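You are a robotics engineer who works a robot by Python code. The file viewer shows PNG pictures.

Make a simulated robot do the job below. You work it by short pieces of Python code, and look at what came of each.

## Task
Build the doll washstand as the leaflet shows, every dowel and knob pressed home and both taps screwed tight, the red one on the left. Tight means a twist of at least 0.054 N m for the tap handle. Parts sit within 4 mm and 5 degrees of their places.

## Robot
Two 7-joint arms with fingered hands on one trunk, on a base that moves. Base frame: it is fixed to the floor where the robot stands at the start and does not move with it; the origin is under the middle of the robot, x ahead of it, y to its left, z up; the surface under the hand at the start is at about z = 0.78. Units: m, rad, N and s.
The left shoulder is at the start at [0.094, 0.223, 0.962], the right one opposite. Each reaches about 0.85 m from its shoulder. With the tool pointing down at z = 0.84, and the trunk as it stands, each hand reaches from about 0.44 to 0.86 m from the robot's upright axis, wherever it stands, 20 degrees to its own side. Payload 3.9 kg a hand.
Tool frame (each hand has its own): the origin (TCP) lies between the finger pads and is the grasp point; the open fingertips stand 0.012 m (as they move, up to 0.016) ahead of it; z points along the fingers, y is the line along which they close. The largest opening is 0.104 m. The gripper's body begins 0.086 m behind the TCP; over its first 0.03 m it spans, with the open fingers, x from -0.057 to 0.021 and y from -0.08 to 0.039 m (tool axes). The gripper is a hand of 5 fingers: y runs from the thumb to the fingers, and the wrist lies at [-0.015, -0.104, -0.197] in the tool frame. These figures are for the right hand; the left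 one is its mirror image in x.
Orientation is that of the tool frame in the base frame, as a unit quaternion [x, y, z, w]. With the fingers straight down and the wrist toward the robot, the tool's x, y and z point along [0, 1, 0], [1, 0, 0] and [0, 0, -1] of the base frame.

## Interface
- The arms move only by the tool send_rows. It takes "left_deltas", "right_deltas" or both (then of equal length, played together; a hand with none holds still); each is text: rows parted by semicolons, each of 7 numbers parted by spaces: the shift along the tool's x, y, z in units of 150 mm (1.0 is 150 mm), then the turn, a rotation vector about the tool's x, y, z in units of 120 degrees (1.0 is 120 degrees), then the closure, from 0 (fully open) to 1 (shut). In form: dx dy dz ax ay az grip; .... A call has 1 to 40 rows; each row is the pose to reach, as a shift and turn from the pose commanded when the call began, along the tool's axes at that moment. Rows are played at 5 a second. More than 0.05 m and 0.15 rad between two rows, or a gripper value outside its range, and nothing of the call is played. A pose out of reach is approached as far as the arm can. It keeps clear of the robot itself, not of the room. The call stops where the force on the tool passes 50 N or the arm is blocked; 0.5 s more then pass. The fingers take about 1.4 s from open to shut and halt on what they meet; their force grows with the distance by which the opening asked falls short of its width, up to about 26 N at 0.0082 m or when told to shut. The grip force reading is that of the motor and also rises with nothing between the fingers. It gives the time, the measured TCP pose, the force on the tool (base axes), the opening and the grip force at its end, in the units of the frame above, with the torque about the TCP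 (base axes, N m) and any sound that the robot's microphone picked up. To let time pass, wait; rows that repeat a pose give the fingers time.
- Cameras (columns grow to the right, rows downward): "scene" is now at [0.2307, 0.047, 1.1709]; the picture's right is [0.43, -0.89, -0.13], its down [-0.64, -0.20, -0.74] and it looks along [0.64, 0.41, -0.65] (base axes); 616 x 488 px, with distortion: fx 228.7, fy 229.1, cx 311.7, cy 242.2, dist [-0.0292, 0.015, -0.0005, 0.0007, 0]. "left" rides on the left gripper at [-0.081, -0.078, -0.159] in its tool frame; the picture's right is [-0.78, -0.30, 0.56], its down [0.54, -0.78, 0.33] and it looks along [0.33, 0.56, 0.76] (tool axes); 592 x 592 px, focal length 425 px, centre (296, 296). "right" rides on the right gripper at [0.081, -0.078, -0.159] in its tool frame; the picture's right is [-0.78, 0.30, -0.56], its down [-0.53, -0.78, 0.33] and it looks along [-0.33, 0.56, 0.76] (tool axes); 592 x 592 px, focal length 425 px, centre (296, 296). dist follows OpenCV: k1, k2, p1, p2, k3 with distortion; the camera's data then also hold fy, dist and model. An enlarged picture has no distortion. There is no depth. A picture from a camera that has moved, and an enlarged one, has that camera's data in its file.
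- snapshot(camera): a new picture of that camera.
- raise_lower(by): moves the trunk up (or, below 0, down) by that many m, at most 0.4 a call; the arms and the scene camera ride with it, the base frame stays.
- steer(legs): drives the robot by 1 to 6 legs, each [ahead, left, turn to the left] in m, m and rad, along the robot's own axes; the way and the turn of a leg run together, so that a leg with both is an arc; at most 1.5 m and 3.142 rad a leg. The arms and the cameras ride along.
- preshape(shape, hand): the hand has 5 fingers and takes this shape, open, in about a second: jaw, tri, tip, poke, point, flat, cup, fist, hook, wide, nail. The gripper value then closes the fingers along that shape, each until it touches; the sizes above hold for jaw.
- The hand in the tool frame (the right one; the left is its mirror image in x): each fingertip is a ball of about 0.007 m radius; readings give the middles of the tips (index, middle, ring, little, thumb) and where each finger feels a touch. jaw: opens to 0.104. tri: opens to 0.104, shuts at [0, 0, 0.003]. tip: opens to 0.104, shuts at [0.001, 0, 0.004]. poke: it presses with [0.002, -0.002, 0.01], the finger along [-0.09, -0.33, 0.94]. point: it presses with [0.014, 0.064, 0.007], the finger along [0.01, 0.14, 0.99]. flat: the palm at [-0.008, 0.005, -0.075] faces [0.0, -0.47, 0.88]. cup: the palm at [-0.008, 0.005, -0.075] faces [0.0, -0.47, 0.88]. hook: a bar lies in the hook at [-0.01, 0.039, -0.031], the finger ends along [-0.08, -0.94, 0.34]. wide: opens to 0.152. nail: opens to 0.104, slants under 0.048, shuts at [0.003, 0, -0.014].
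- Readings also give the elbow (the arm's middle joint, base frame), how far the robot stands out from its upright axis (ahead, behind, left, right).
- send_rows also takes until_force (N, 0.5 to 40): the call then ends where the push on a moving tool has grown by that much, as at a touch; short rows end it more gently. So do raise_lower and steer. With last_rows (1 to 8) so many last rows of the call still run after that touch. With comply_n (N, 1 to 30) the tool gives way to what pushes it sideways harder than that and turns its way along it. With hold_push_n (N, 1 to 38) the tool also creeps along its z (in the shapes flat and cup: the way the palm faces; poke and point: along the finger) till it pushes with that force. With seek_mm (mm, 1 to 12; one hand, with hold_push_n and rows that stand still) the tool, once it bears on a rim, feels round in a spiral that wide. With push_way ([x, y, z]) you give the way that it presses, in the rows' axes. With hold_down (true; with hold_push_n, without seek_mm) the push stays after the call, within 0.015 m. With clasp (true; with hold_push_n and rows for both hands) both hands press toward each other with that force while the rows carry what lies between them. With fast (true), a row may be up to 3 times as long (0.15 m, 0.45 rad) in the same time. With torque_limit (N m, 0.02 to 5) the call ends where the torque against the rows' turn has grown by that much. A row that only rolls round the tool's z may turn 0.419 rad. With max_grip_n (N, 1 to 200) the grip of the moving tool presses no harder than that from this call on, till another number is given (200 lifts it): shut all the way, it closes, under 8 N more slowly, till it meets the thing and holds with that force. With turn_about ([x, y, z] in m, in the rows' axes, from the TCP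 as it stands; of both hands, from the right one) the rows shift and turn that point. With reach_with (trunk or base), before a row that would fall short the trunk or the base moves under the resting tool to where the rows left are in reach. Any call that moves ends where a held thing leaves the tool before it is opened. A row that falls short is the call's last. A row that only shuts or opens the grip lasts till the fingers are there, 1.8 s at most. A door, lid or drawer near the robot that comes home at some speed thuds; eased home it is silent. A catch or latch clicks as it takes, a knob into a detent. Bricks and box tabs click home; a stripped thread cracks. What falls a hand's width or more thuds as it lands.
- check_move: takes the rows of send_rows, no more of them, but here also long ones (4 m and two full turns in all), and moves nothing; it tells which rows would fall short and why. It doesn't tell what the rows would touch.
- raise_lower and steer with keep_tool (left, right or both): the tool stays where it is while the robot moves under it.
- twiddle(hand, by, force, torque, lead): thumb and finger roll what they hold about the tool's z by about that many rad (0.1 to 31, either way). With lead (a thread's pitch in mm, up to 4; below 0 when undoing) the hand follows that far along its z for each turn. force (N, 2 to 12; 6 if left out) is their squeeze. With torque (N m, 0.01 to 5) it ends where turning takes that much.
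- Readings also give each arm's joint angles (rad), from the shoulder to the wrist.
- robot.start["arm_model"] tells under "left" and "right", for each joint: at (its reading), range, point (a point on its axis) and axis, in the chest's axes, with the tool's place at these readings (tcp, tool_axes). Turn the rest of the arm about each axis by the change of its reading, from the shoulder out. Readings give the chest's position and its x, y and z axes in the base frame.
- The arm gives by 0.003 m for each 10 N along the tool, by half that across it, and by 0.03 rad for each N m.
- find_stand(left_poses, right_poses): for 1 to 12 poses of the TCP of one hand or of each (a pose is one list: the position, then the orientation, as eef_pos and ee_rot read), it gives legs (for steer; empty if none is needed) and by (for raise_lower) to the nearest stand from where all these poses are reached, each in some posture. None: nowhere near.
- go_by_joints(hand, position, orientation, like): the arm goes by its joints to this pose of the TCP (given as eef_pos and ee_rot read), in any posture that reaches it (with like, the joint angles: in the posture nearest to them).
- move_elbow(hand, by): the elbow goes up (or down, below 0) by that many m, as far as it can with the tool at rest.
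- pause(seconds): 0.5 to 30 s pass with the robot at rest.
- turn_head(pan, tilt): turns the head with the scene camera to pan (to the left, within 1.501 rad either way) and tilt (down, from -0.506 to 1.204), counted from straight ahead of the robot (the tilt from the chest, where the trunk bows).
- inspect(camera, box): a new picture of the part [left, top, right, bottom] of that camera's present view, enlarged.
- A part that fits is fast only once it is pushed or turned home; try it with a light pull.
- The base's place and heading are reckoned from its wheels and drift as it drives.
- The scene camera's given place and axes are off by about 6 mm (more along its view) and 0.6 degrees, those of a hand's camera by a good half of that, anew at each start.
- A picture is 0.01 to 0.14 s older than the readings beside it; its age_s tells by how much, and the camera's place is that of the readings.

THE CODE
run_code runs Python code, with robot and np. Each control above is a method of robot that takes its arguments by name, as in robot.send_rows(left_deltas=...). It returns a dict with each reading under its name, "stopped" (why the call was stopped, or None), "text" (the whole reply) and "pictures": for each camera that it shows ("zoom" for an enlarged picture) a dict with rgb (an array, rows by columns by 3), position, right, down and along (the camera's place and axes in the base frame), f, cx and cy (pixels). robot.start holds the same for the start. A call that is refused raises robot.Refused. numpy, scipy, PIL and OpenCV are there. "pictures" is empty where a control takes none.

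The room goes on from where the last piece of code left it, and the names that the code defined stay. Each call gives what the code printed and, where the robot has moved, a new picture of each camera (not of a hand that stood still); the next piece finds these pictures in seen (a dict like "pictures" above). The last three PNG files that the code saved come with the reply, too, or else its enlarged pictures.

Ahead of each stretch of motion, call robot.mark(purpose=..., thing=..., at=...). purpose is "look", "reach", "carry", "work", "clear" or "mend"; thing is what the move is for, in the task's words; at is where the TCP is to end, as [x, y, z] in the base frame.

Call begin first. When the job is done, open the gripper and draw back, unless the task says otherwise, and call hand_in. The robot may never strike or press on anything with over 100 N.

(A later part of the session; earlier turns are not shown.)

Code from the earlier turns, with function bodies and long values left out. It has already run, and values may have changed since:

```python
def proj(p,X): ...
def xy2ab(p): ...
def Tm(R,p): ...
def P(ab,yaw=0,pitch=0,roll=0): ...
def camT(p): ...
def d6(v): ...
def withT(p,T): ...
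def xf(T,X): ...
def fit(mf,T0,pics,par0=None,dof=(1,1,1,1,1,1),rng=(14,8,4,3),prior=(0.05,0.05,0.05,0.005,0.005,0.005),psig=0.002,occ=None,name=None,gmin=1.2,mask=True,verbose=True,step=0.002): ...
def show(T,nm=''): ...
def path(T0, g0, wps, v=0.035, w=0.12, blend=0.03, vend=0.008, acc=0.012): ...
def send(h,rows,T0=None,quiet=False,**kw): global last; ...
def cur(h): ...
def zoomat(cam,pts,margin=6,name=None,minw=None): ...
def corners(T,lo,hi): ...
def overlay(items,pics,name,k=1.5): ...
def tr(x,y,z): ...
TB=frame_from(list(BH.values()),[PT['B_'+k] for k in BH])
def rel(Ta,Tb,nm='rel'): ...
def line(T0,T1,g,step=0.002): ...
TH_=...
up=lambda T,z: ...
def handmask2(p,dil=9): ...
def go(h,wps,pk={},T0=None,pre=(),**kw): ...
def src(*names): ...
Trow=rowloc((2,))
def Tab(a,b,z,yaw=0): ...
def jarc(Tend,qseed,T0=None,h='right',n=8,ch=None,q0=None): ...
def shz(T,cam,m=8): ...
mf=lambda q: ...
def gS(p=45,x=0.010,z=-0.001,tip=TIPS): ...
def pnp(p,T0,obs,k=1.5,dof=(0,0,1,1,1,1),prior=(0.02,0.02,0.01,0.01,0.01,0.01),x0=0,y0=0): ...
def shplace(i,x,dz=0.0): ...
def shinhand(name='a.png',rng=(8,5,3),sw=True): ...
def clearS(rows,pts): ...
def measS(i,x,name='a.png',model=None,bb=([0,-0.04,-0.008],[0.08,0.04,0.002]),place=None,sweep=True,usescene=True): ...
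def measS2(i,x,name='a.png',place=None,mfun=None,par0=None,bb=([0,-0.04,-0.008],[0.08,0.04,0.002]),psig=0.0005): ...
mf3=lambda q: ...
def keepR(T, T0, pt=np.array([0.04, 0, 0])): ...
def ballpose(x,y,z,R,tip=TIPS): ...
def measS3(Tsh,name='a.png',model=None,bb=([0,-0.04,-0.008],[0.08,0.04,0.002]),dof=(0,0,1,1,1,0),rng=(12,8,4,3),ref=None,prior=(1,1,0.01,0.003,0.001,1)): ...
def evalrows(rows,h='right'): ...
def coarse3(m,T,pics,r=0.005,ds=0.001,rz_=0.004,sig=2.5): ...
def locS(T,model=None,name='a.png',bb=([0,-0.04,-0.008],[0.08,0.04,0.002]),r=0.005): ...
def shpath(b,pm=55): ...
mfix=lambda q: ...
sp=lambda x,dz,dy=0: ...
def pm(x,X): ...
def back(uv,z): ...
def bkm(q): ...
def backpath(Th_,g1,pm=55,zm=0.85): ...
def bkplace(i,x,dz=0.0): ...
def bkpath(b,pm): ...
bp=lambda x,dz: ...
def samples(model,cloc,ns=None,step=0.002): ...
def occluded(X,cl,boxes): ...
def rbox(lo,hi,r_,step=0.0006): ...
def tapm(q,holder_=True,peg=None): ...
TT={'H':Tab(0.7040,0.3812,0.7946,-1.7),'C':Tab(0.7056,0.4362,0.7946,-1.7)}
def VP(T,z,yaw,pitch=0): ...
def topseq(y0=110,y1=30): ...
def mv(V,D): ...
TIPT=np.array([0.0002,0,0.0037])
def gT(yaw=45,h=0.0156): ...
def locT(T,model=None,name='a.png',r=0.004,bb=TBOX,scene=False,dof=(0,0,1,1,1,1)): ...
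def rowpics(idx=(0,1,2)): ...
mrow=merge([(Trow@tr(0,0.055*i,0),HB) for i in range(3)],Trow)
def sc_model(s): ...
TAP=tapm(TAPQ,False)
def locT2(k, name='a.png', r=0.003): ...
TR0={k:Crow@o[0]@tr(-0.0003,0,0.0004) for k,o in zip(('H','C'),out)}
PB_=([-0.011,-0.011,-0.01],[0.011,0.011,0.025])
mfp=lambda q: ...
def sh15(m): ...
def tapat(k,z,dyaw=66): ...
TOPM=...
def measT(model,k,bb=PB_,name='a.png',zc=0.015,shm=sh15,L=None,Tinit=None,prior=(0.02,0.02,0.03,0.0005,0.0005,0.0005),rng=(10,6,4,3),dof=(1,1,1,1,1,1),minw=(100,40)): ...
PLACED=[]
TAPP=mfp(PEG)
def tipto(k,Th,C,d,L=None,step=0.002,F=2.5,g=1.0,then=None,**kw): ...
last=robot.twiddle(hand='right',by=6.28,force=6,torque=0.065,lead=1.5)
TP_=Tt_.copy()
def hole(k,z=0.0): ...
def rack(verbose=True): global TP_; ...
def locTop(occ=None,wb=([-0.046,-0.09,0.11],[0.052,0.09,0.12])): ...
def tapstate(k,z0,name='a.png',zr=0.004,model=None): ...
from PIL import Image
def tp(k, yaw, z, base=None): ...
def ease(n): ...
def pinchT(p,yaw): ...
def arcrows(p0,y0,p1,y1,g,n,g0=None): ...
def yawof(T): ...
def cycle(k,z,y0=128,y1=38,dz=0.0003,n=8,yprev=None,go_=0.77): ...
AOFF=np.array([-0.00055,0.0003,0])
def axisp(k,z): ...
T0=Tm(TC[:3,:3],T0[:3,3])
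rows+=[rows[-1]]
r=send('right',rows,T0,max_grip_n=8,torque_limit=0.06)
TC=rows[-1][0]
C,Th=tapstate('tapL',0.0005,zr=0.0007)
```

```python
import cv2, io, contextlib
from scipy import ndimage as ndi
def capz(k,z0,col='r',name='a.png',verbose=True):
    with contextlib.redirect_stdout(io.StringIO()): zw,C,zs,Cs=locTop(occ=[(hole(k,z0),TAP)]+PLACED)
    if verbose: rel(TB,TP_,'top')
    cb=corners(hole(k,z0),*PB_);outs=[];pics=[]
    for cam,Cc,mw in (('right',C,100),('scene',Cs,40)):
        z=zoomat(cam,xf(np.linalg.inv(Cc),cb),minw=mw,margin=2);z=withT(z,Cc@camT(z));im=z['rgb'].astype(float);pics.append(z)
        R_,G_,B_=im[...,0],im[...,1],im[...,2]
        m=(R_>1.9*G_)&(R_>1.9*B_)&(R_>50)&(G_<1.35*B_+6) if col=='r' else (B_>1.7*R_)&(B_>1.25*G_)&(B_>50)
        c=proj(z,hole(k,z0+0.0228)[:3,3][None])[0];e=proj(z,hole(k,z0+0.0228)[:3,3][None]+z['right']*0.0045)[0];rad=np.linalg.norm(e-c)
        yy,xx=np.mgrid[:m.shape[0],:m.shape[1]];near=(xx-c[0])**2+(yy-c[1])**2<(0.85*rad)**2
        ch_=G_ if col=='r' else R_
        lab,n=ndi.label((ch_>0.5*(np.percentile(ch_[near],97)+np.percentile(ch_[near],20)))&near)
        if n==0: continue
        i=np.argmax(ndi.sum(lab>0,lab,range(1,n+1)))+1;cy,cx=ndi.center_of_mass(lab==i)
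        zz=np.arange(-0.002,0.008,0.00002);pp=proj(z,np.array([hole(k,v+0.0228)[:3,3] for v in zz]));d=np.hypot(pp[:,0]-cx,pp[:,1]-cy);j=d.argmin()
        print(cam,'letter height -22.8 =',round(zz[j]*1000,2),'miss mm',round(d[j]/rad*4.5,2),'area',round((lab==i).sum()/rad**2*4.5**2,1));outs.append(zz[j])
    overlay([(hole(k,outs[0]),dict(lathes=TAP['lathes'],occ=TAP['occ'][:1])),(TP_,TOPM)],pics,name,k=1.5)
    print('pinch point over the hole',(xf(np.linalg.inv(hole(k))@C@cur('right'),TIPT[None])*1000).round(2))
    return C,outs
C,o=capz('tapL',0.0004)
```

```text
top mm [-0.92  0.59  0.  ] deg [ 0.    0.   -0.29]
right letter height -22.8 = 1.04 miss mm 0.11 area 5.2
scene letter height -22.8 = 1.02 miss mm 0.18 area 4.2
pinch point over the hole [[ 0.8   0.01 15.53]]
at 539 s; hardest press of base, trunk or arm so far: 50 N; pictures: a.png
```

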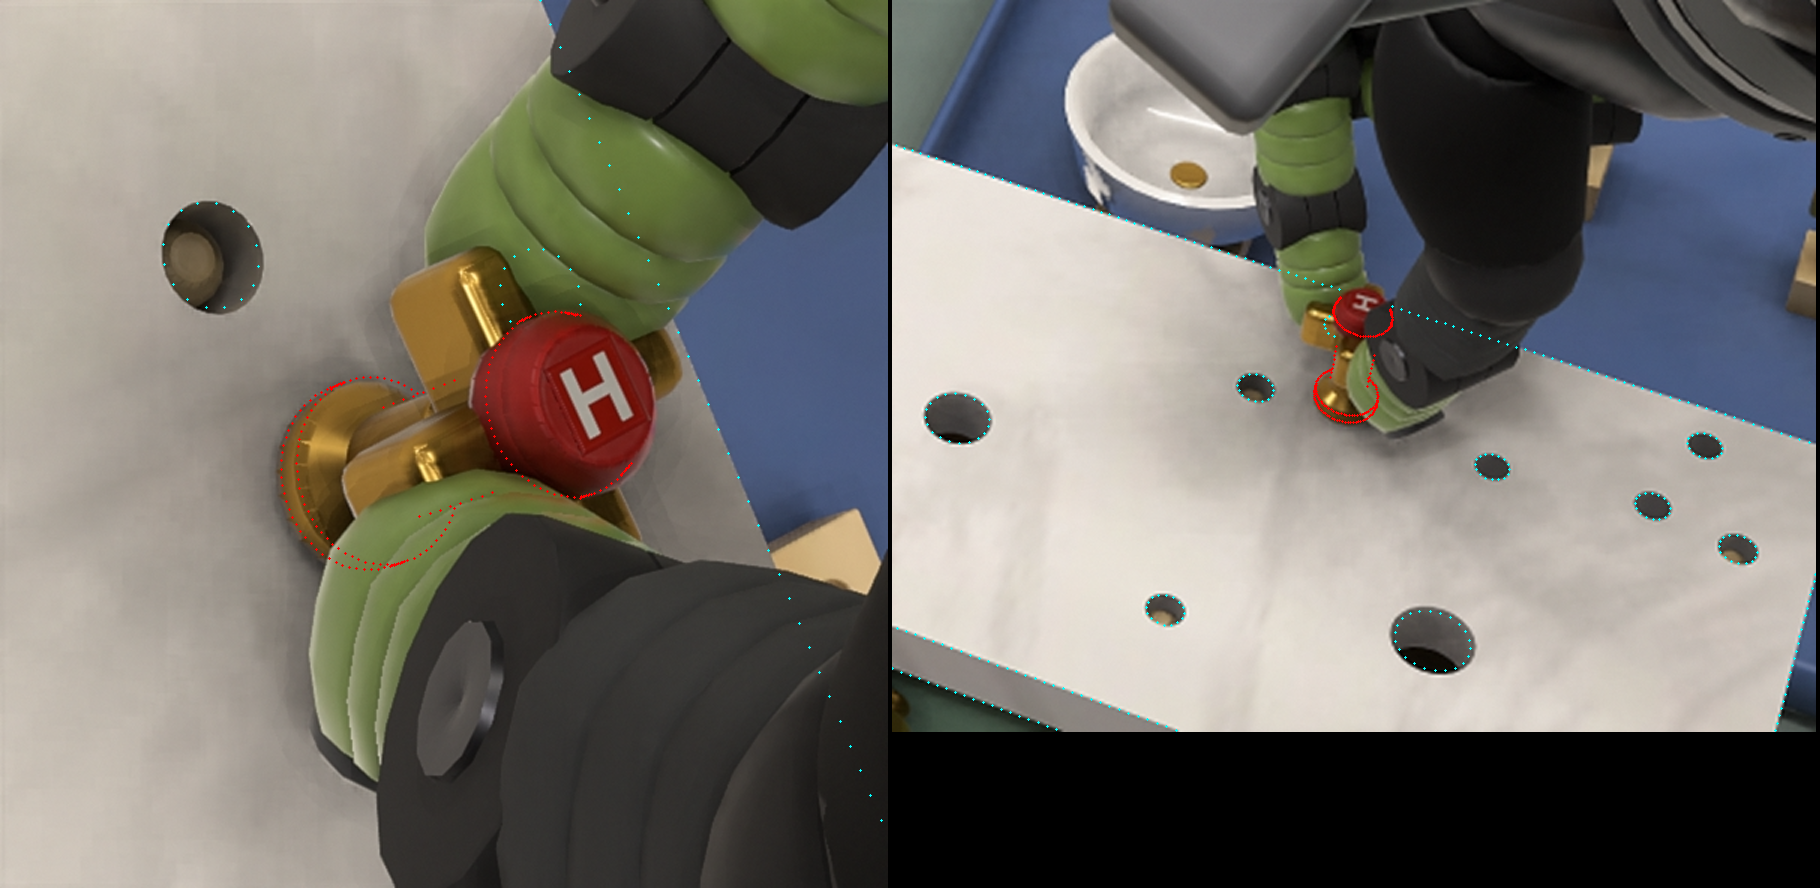

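```python
AOFF=np.array([0.0,0.0003,0])
T0=C@cur('right');rel(TC,T0,'cmd vs seen');T0=Tm(TC[:3,:3],T0[:3,3])
rows=cycle('tapL',0.0005,y0=130,y1=40,n=1)[:-1]
p=axisp('tapL',0.0005);rows+=[(pinchT(axisp('tapL',0.0005-0.0003*(i+1)/22),130-90*(i+1)/22),1.0) for i in range(22)];rows+=[rows[-1]]
print(len(rows),evalrows(rows))
r=send('right',rows,T0,max_grip_n=8,torque_limit=0.045);TC=rows[-1][0];print(r['right_fingertips'],yawof(cur('right')))
C,o=capz('tapL',0.0002)
```

```text
cmd vs seen mm [-0.14  0.36  0.18] deg [-0.14  0.32 -0.2 ]
32 (np.float64(0.5722192871119935), np.float64(1.1619636878490314), np.float64(0.6031572207233873), array([ 1.3559,  1.1267, -1.5511,  1.9408,  0.875 , -1.0211,  0.9925]))
t 544.5 stopped: stopped in row 15 (right hand): the torque grew by the amount asked; the commanded pose is now the measured one base [-0.1534, 0.4119, 0.927]
right pos [0.3676, 0.6299, 0.9353] ab [0.512  0.5194 0.9353] q [-0.285, 0.958, -0.002, 0.0] F [1.2, -1.2, 0.0] M [-0.02, -0.04, 0.08] open 0.0088 gf 8.0 j [1.278, 1.054, -1.391, 1.492, 1.941, -1.047, -0.953]
  > right_touch: [[-0.0003, 0.0057, 0.0038], -, -, -, [0.0009, -0.0091, 0.0022]]
  > right joints allow a turn about the tool's z of: [3.491, -2.269]
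  > hardest press of base, trunk or arm so far: 50 N
  > stops so far: 1
  > stopped in row 15 (right hand): the torque grew by the amount asked; the commanded pose is now the measured one
[[0.0024, 0.0088, 0.0045], [-0.0078, -0.0021, -0.0589], [-0.0255, -0.0054, -0.0656], [-0.0373, -0.007, -0.0707], [-0.0024, -0.0136, 0.0028]] 108.81788602332139
top mm [-0.56 -0.59  0.  ] deg [ 0.    0.   -0.29]
right letter height -22.8 = 0.98 miss mm 0.13 area 5.2
scene letter height -22.8 = 1.14 miss mm 0.08 area 5.3
pinch point over the hole [[-0.35  1.54 15.29]]
at 545 s; hardest press of base, trunk or arm so far: 50 N; pictures: scene, right, a.png
```

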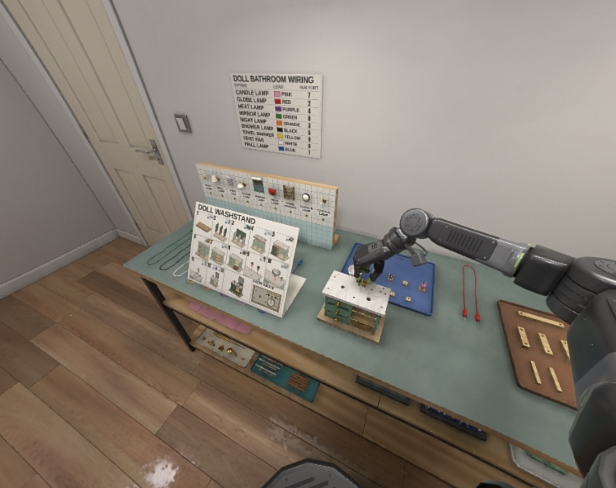

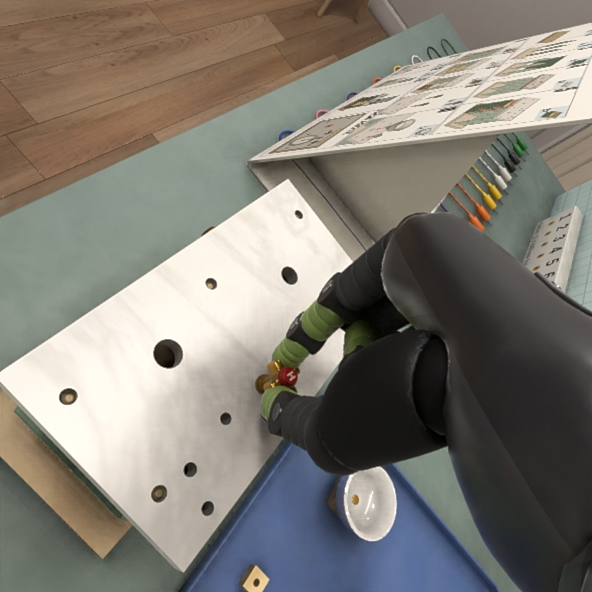

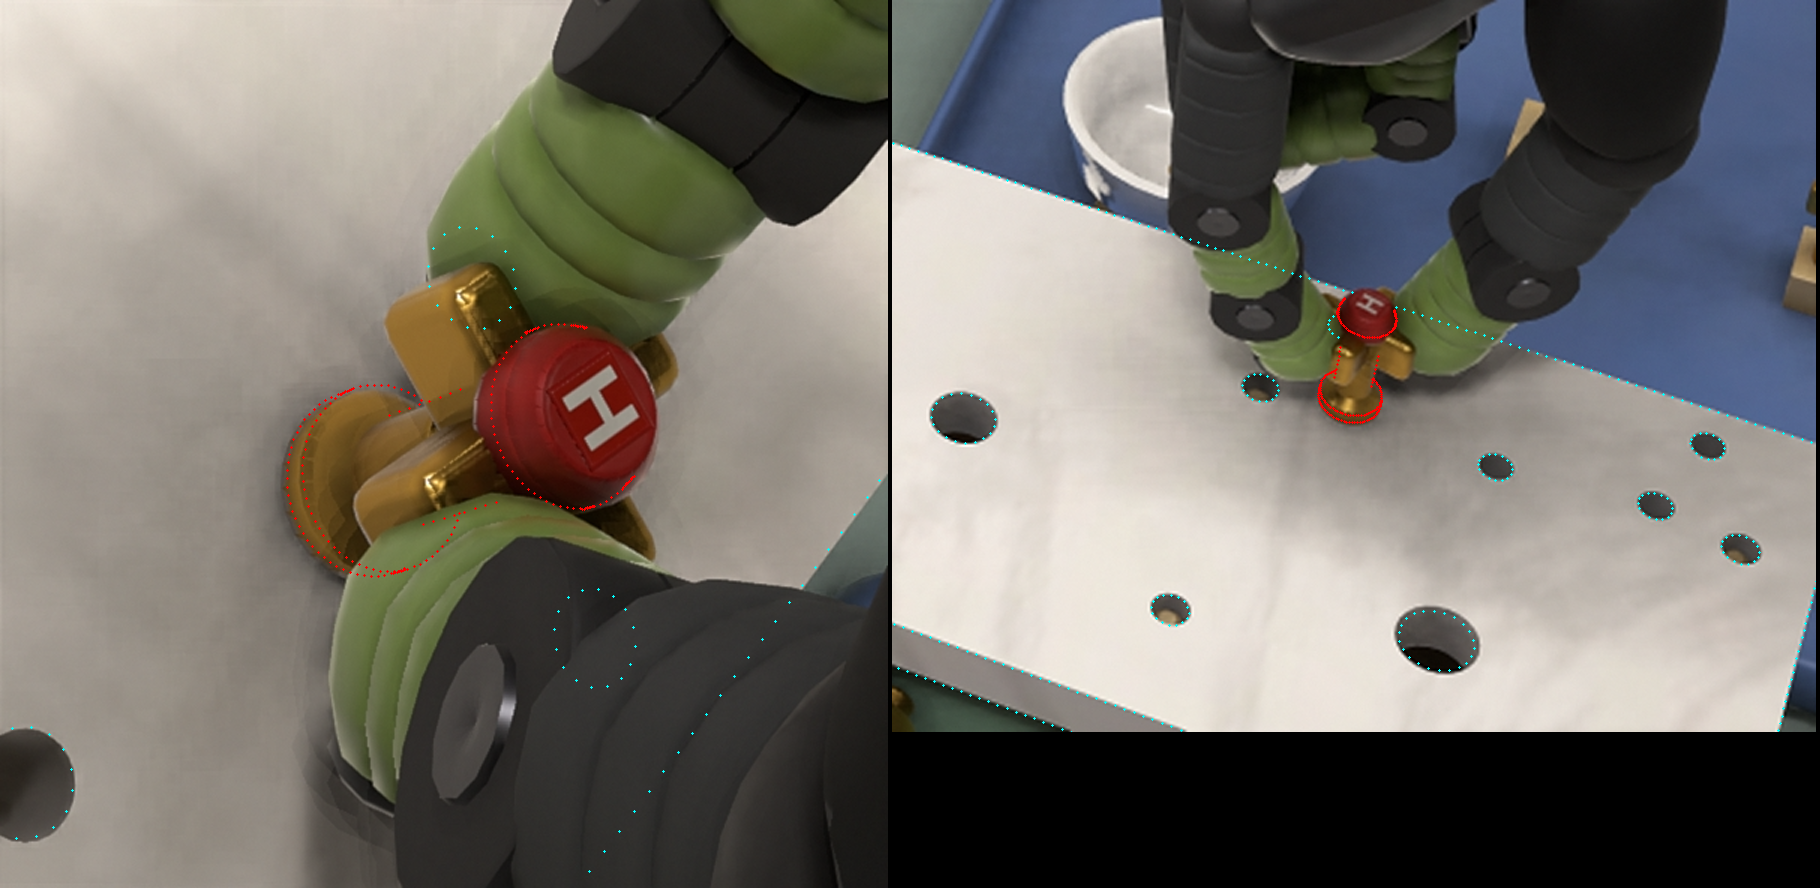

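```python
s=robot.snapshot(camera='right');print(s.keys());print(s['text'])
def mom(n=4):
    global last
    M=[]
    for i in range(n):
        r=robot.pause(seconds=0.5);last=r;M.append(r['right_moment'])
    print(M,'mean',np.mean(M,0).round(3),'F',r.get('right_mean force'),r['right_fingertips'][0],r['right_fingertips'][4]);return r
r=mom(4)
```

```text
dict_keys(['stopped', 'text', 'taken', 'pictures'])
taken
[[-0.02, 0.01, 0.09], [0.01, 0.0, 0.1], [-0.02, -0.01, 0.11], [0.0, 0.01, 0.1]] mean [-0.008  0.002  0.1  ] F [1.7, -0.18, 1.92] [0.0024, 0.0088, 0.0045] [-0.0004, -0.0126, 0.0027]
at 547 s; hardest press of base, trunk or arm so far: 50 N; pictures: scene
```

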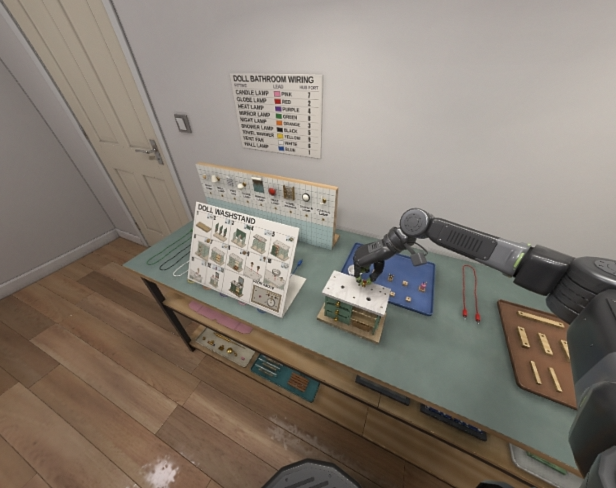

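```python
T0=cur('right');show(TT['C'],'C');show(TR0['C'],'C0')
Th_=up(TT['C']@gT(),0.016)
A=T0
pre=[(T0,0.77)]
Tup=up(T0,0.03)
mid=P([0.62,0.47,0.965],70)
wps=[(Tup,0.73,0.015),(mid,0.73,0.04),(up(Th_,0.05),0.73,0.035),(Th_,0.73,0.015)]
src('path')
rows=pre+path(T0,0.77,wps);print(len(rows),evalrows(rows))
for T,g in rows[::2]: print(xy2ab(T[:3,3]),round(yawof(T)),round(g,2))
```

```text
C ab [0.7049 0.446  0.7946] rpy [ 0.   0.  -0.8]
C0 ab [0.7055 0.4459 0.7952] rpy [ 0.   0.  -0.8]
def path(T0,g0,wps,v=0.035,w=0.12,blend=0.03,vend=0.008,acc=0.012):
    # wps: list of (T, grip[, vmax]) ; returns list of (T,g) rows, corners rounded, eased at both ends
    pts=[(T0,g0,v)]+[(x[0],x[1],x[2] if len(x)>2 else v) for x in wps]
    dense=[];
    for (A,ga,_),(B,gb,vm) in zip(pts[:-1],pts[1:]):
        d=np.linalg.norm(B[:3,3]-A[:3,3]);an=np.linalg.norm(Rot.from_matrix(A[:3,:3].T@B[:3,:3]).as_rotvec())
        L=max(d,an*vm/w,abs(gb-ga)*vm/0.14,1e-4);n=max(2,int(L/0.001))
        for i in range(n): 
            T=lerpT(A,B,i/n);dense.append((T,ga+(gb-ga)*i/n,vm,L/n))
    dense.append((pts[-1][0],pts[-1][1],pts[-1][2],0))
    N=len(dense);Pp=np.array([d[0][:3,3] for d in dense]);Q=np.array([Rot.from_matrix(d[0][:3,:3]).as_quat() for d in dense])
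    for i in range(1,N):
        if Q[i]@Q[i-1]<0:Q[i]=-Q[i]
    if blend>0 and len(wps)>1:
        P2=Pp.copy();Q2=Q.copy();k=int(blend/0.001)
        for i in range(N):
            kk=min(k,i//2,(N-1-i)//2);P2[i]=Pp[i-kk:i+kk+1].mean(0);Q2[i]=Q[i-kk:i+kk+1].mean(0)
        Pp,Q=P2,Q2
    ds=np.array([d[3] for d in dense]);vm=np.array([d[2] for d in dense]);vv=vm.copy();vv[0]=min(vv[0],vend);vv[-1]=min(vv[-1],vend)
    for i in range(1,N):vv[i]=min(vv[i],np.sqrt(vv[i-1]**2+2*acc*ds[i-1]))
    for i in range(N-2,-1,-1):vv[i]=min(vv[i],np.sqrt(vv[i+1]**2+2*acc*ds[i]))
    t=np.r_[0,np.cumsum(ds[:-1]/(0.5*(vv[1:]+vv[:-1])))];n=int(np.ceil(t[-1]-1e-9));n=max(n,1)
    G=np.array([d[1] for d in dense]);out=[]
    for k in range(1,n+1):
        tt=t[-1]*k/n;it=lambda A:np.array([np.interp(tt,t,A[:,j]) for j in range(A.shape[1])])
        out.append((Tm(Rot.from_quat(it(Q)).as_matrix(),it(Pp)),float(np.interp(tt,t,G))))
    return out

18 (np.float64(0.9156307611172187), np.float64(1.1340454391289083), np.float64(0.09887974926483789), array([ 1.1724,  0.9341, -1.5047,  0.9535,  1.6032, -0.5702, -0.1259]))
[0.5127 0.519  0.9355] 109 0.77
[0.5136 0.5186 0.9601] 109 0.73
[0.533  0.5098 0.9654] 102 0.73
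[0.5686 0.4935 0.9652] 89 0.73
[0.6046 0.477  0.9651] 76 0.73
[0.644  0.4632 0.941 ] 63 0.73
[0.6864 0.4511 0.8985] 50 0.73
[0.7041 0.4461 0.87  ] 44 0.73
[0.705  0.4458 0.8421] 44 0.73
at 547 s; hardest press of base, trunk or arm so far: 50 N; pictures: none, as the robot has not moved
```

```python
robot.mark(purpose='reach',thing='blue tap',at=[float(v) for v in (TT['C']@gT())[:3,3]])
TRED=hole('tapL',0.0)@d6([0,0,np.radians(77),0,0,0])
r=go('right',wps,T0=T0,pre=pre)
print(r['right_moment'])
T=locT2('C')
```

```text
elbow z 1.17 1.17 1.18 1.18 1.19 1.18 1.17 1.15 1.14 1.13 | least margin 0.92 j6
t 551.4 stopped: None base [-0.1534, 0.4119, 0.927]
right pos [0.5731, 0.6047, 0.8288] ab [0.7049 0.4441 0.8288] q [0.274, 0.962, 0.001, -0.001] F [0.3, -0.6, -0.9] M [0.01, 0.0, -0.04] open 0.0282 gf 0.1 j [1.171, 0.948, -1.503, 0.972, 1.595, -0.569, -0.11]
  > right joints allow a turn about the tool's z of: [0.0, 0.0]
  > hardest press of base, trunk or arm so far: 50 N
  > stops so far: 1
   rows 18 err mm [ 0.3 -0.1 -0.9] mrad [0. 2. 4.]
elbow [0.4087 0.1919 1.1343]
[0.01, 0.0, -0.04]
coarse [-1.  -0.5 -0. ]
fit n [409] med [0.44] moved [ 0.   0.  -0.6  0.3 -0.1  0. ] sd [0.   0.   1.7  0.02 0.01 0.  ] par []
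C ab [0.7054 0.4456 0.7936] rpy [ 0.    0.   -0.71]
pinch point [[-0.2   0.28 31.8 ]]
at 551 s; hardest press of base, trunk or arm so far: 50 N; pictures: scene, right, a.png
```

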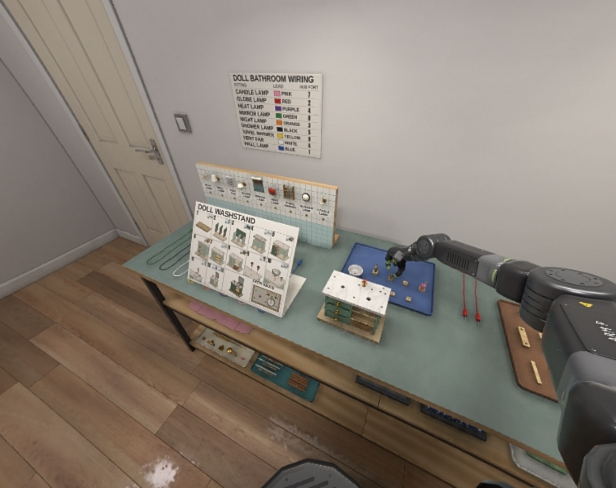

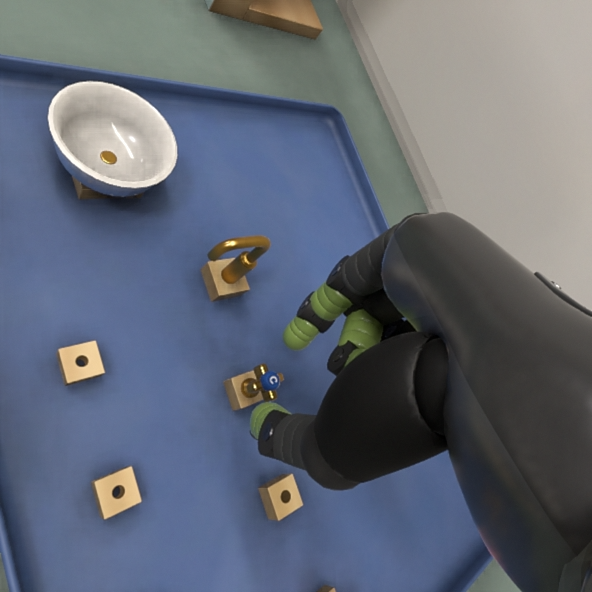

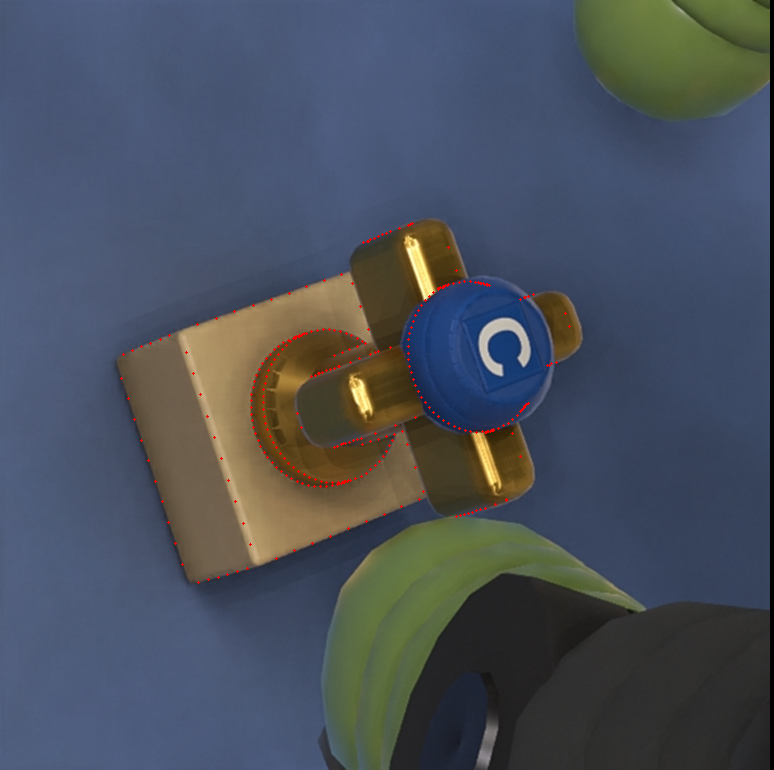

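```python
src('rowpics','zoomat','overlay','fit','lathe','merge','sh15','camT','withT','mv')
def rowC():
    zz=rowpics();
    with contextlib.redirect_stdout(io.StringIO()): T=coarse3(mrow,Trow,zz,r=0.004,ds=0.0005,rz_=0.0)
    T,_=fit(mrow,T,zz,dof=(0,0,1,1,1,1),rng=(10,6,3),step=0.0005,gmin=0.8,verbose=False);return T@np.linalg.inv(Trow)
Cr=rowC();print(Cr.round(4))
V18={}
for k,c,bb in (('spout',[0.705,0.50,0.795],([-0.04,-0.015,-0.012],[0.012,0.015,0.056])),('basin',[0.672,0.576,0.795],([-0.03,-0.03,-0.012],[0.03,0.03,0.025]))):
    z=zoomat('right',corners(Cr@Tab(*c,0),*bb),minw=100);V18[k]=withT(z,np.linalg.inv(Cr)@camT(z))
rack()
zs=zoomat('scene',corners(hole('tapL',0),[-0.012,-0.012,-0.003],[0.012,0.012,0.025]),minw=40,margin=2)
ims=[V18['spout']['rgb'],V18['basin']['rgb'],zs['rgb']]
H=700;Image.fromarray(np.hstack([cv2.resize(i,(int(i.shape[1]*H/i.shape[0]),H),interpolation=cv2.INTER_CUBIC) for i in ims])[:,:2000]).save('a.png')
```

```text
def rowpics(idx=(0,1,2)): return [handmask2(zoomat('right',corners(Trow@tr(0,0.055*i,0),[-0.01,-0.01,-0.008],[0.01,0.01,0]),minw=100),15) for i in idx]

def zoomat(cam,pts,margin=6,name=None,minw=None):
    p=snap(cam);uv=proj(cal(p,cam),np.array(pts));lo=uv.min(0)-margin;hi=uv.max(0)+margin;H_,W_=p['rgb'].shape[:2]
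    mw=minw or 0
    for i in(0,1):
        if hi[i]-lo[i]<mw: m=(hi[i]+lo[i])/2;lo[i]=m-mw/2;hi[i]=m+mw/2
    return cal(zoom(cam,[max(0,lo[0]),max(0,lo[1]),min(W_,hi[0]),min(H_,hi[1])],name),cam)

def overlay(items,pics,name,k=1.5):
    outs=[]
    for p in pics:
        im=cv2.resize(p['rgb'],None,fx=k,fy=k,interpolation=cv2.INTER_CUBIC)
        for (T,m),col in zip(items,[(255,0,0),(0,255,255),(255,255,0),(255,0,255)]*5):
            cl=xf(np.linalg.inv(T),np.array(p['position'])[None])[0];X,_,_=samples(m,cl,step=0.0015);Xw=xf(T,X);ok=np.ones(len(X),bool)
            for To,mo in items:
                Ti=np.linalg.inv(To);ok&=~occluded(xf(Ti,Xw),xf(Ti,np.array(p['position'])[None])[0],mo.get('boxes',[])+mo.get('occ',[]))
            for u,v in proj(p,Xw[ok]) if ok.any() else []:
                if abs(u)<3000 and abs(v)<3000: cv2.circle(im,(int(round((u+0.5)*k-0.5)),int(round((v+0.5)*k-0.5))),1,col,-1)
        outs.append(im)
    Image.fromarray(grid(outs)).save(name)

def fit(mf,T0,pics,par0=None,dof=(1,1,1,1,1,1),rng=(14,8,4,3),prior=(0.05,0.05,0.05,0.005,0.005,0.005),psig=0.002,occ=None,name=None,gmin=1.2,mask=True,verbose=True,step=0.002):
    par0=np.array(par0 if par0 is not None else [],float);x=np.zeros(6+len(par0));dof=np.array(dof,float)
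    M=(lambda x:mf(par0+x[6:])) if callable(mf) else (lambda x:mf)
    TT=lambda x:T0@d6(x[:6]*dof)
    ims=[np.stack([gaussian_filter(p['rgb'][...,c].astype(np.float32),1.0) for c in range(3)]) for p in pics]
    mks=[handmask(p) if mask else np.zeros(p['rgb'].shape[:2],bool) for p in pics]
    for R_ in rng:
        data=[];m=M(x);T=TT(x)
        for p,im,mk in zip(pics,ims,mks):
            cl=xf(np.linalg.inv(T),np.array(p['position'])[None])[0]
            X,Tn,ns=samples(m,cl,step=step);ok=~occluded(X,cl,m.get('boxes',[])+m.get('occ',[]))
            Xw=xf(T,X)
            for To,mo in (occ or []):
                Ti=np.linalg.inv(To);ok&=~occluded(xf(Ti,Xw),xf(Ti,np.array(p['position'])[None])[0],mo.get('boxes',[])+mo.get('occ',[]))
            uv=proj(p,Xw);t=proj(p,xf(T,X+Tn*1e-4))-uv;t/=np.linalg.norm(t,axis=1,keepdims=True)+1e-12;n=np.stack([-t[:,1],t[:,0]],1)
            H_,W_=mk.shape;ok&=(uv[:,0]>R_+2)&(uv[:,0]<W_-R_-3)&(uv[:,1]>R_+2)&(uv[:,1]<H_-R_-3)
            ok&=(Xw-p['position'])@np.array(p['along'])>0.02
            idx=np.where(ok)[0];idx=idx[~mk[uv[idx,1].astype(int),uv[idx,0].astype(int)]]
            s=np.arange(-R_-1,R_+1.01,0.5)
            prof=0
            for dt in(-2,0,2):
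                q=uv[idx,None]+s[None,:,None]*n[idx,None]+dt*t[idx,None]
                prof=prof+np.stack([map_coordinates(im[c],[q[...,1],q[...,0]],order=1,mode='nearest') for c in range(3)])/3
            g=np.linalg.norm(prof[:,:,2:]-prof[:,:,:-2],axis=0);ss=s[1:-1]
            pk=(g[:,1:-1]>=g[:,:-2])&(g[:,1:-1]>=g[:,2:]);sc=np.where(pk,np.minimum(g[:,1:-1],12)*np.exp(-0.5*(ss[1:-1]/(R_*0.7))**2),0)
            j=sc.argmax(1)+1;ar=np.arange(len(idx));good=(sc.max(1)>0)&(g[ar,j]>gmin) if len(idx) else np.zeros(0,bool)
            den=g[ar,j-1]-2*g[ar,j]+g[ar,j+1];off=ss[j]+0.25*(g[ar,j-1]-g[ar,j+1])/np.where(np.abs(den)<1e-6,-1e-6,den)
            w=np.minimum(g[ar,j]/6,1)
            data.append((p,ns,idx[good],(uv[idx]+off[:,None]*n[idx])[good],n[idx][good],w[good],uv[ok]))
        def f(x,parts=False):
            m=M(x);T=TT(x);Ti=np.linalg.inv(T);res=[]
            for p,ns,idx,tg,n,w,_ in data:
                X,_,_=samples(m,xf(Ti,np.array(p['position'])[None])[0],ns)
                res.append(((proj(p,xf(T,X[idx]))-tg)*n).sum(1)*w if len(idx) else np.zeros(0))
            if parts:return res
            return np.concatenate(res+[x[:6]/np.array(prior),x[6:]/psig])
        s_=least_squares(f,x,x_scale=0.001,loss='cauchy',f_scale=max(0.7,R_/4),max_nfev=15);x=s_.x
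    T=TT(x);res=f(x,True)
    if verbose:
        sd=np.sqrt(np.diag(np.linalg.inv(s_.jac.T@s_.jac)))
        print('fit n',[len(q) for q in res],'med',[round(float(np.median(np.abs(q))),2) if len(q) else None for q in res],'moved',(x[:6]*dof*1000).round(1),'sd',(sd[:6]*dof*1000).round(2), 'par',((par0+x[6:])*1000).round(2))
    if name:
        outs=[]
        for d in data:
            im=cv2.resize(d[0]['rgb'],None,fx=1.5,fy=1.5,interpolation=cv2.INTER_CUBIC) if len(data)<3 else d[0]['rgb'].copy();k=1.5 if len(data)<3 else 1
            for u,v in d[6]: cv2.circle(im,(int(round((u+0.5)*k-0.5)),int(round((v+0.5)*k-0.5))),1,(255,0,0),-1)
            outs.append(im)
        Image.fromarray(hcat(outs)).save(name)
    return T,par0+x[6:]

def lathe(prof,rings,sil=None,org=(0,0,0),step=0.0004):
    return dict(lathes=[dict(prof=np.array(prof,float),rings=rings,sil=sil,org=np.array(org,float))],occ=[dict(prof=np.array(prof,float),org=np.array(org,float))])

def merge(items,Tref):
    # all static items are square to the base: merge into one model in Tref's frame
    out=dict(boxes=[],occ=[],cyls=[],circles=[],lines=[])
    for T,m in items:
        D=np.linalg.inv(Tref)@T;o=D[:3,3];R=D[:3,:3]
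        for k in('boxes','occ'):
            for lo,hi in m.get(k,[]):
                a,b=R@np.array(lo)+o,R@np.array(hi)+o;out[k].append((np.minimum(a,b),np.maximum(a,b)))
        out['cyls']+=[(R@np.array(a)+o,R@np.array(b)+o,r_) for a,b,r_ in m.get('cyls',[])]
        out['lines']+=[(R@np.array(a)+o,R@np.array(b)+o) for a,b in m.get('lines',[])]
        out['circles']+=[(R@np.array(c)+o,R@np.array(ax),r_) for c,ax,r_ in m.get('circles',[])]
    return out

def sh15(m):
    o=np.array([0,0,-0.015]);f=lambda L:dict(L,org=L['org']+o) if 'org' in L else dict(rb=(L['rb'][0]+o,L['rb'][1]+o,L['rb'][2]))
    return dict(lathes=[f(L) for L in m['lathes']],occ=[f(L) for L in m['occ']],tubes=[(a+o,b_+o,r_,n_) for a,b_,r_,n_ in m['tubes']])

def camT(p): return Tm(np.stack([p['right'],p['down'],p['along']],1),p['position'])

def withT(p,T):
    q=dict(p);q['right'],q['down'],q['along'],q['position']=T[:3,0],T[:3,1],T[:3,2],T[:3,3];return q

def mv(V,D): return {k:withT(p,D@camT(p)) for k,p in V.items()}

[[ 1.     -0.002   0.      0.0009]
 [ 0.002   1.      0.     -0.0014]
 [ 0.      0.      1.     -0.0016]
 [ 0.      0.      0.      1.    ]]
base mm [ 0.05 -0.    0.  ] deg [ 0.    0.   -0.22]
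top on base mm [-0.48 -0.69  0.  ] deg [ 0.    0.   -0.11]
at 551 s; hardest press of base, trunk or arm so far: 50 N; pictures: a.png
```

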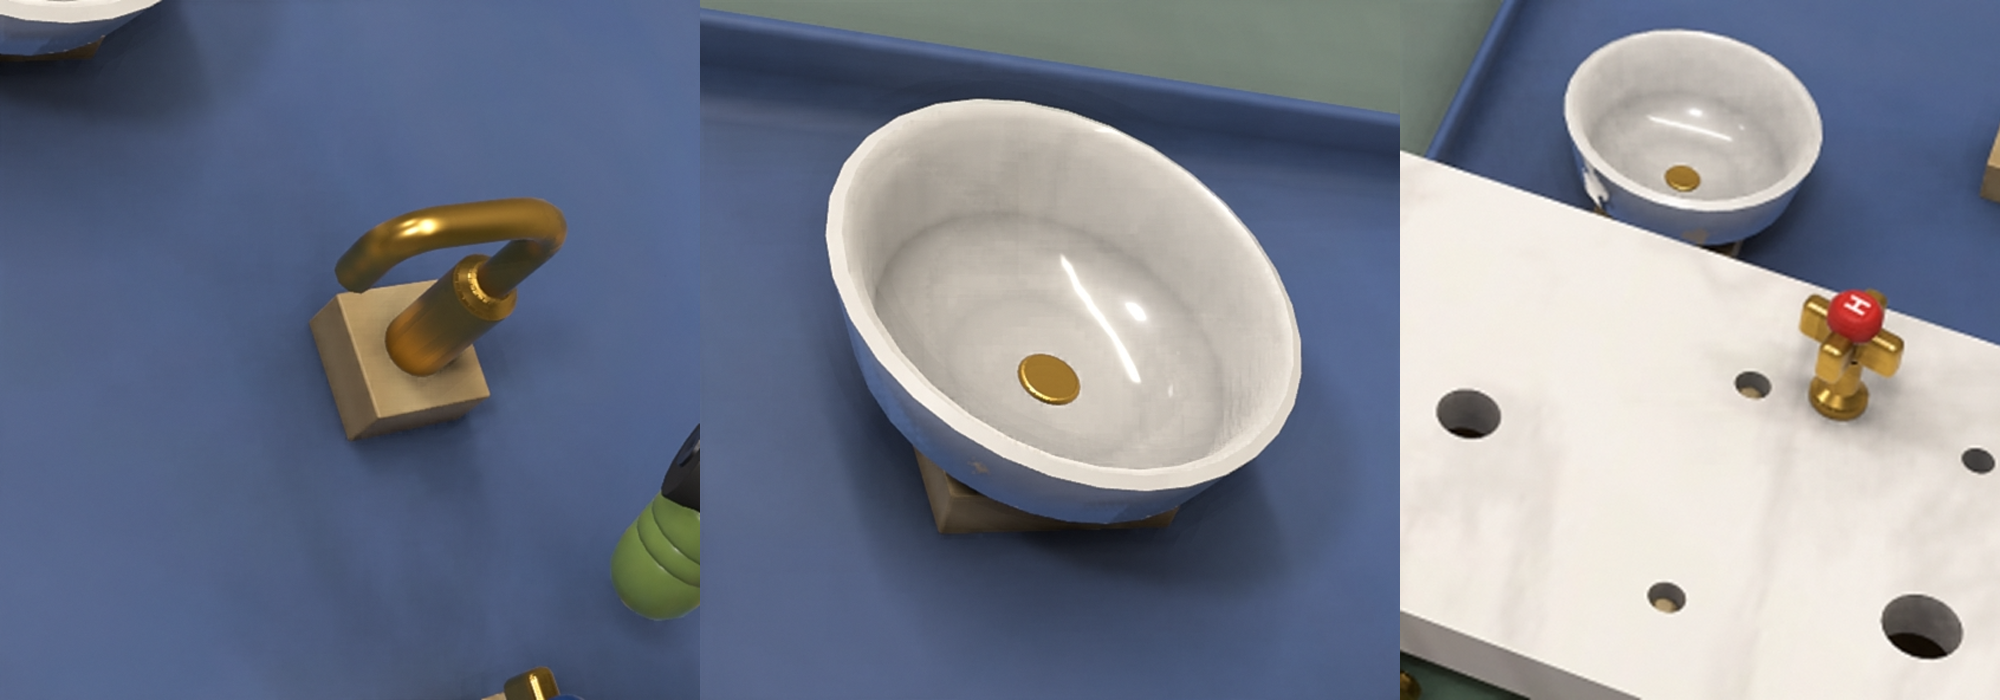

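```python
T0=cur('right');T1=T@gT(45,0.0154)
r=send('right',line(T0,T1,0.76,0.004),T0,until_force=2.5)
T=locT2('C')
```

```text
t 552.8 stopped: None base [-0.1534, 0.4119, 0.927]
right pos [0.5735, 0.605, 0.8143] ab [0.7054 0.4443 0.8143] q [0.274, 0.962, 0.001, -0.001] F [0.0, 0.1, -0.2] M [0.01, -0.04, 0.0] open 0.0251 gf 0.1 j [1.136, 0.922, -1.487, 0.927, 1.62, -0.546, -0.152]
  > right joints allow a turn about the tool's z of: [0.0, 0.0]
  > hardest press of base, trunk or arm so far: 50 N
  > stops so far: 1
coarse [-2. -1. -0.]
fit n [395] med [0.49] moved [ 0.   0.  -1.6  0.3 -0.1  0. ] sd [0.   0.   1.78 0.02 0.01 0.  ] par []
C ab [0.7041 0.4446 0.7942] rpy [ 0.    0.   -0.89]
pinch point [[ 0.18  0.36 16.34]]
at 553 s; hardest press of base, trunk or arm so far: 50 N; pictures: scene, right, a.png
```

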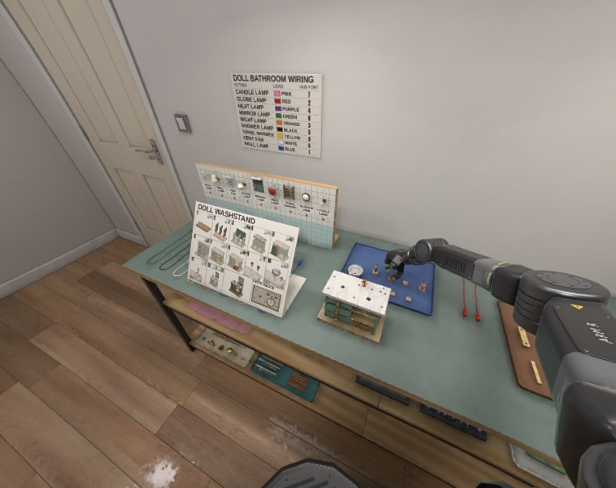

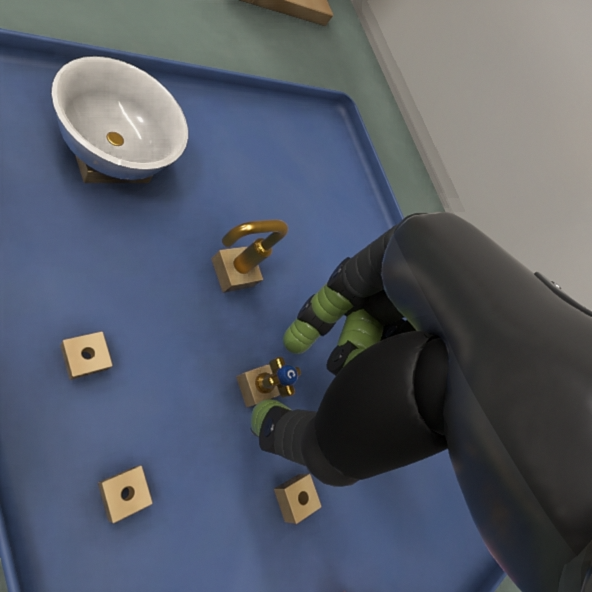

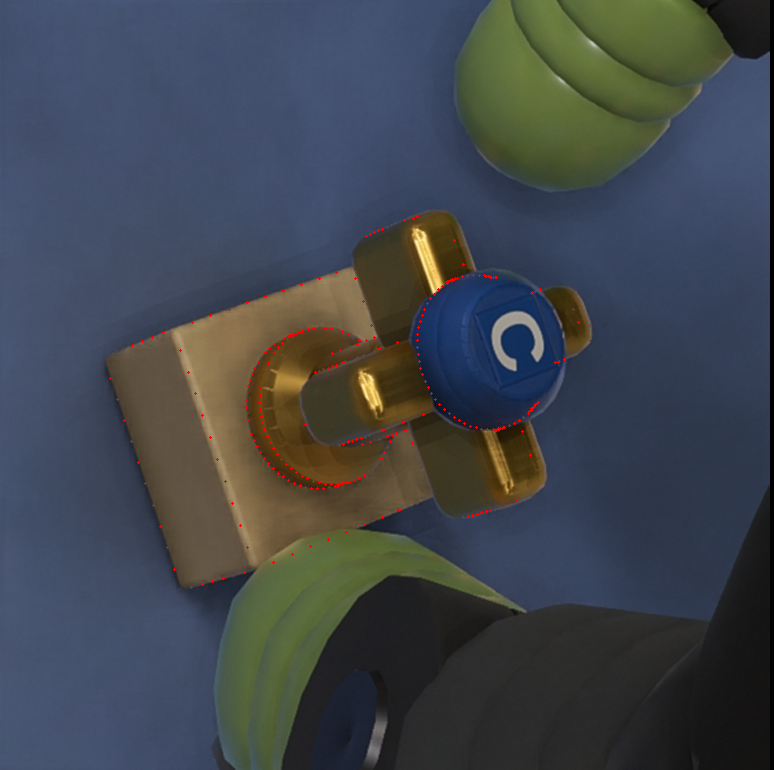

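```python
T0=cur('right');T1=T0.copy();T1[:3,3]+=xf(T,np.array([[0,0,0.0152]]))[0]-xf(T0,TIPT[None])[0]
r=send('right',[(T1,.82),(T1,1),(T1,1)],T0,max_grip_n=8);print(r['right_fingertips'])
Tg=cur('right');G0=np.linalg.inv(T1)@T
assert 0.004<r['right_opening']<0.0115
robot.mark(purpose='carry',thing='blue tap',at=[float(v) for v in (tapat('tapR',0.0047)@np.linalg.inv(G0))[:3,3]])
T2=up(T1,0.011);T3=up(T1,0.05)
r=send('right',line(T1,T2,1.0,0.004)+line(T2,T3,1.0,0.012),T1);print(r['right_fingertips'])
Tc=cur('right');z=handmask2(zoomat('right',corners(Tc@G0,*PB_),minw=100),15)
Tt,_=fit(sh15(TAPP),Tc@G0@tr(0,0,0.015),[z],rng=(10,6,4,3),step=0.0005,gmin=0.8,prior=(0.05,0.05,0.05,0.0005,0.0005,0.0005));Tt=Tt@tr(0,0,-0.015)
Gp=np.linalg.inv(Tc)@Tt;rel(G0,Gp,'in hand');overlay([(Tt,TAPP)],[z],'a.png',k=1.3)
```

```text
t 554.4 stopped: None base [-0.1534, 0.4119, 0.927]
right pos [0.5738, 0.6053, 0.8126] ab [0.7057 0.4445 0.8126] q [0.274, 0.962, 0.001, -0.001] F [0.0, 0.6, 0.0] M [0.04, -0.01, 0.0] open 0.0073 gf 8.1 j [1.133, 0.92, -1.485, 0.923, 1.621, -0.545, -0.155]
  > left_mean force: [0.07, -0.04, -0.02]
  > right_mean force: [0.06, 0.05, -0.08]
  > right_touch: [[0.001, 0.0076, 0.0039], -, -, -, [-0.0003, -0.0068, 0.0024]]
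  > right joints allow a turn about the tool's z of: [0.0, 0.0]
  > hardest press of base, trunk or arm so far: 50 N
  > stops so far: 1
[[0.0012, 0.0117, 0.005], [-0.0087, -0.0036, -0.0541], [-0.0255, -0.0076, -0.0613], [-0.0366, -0.0068, -0.0668], [0.0008, -0.0106, 0.0027]]
t 556.3 stopped: None base [-0.1534, 0.4119, 0.927]
right pos [0.5733, 0.6059, 0.862] ab [0.7054 0.4452 0.862 ] q [0.274, 0.962, 0.001, -0.001] F [0.3, -0.3, 0.0] M [-0.02, 0.03, 0.03] open 0.0064 gf 7.7 j [1.216, 0.988, -1.48, 1.04, 1.543, -0.635, -0.058]
  > right_touch: [[0.0008, 0.0072, 0.0045], -, -, -, [0.0012, -0.007, 0.0033]]
  > right joints allow a turn about the tool's z of: [0.0, -0.698]
  > hardest press of base, trunk or arm so far: 50 N
  > stops so far: 1
[[0.0012, 0.0117, 0.005], [-0.0088, -0.0016, -0.0577], [-0.0251, -0.0047, -0.0651], [-0.0366, -0.0057, -0.0694], [0.0008, -0.0106, 0.0027]]
fit n [195] med [0.46] moved [ 17.7 -42.5 -22.   -4.1   0.5   6.4] sd [1.24 2.54 5.2  0.29 0.02 0.44] par []
in hand mm [-3.49  0.74  6.38] deg [ 1.04 -2.42 -1.28]
at 556 s; hardest press of base, trunk or arm so far: 50 N; pictures: scene, right, a.png
```

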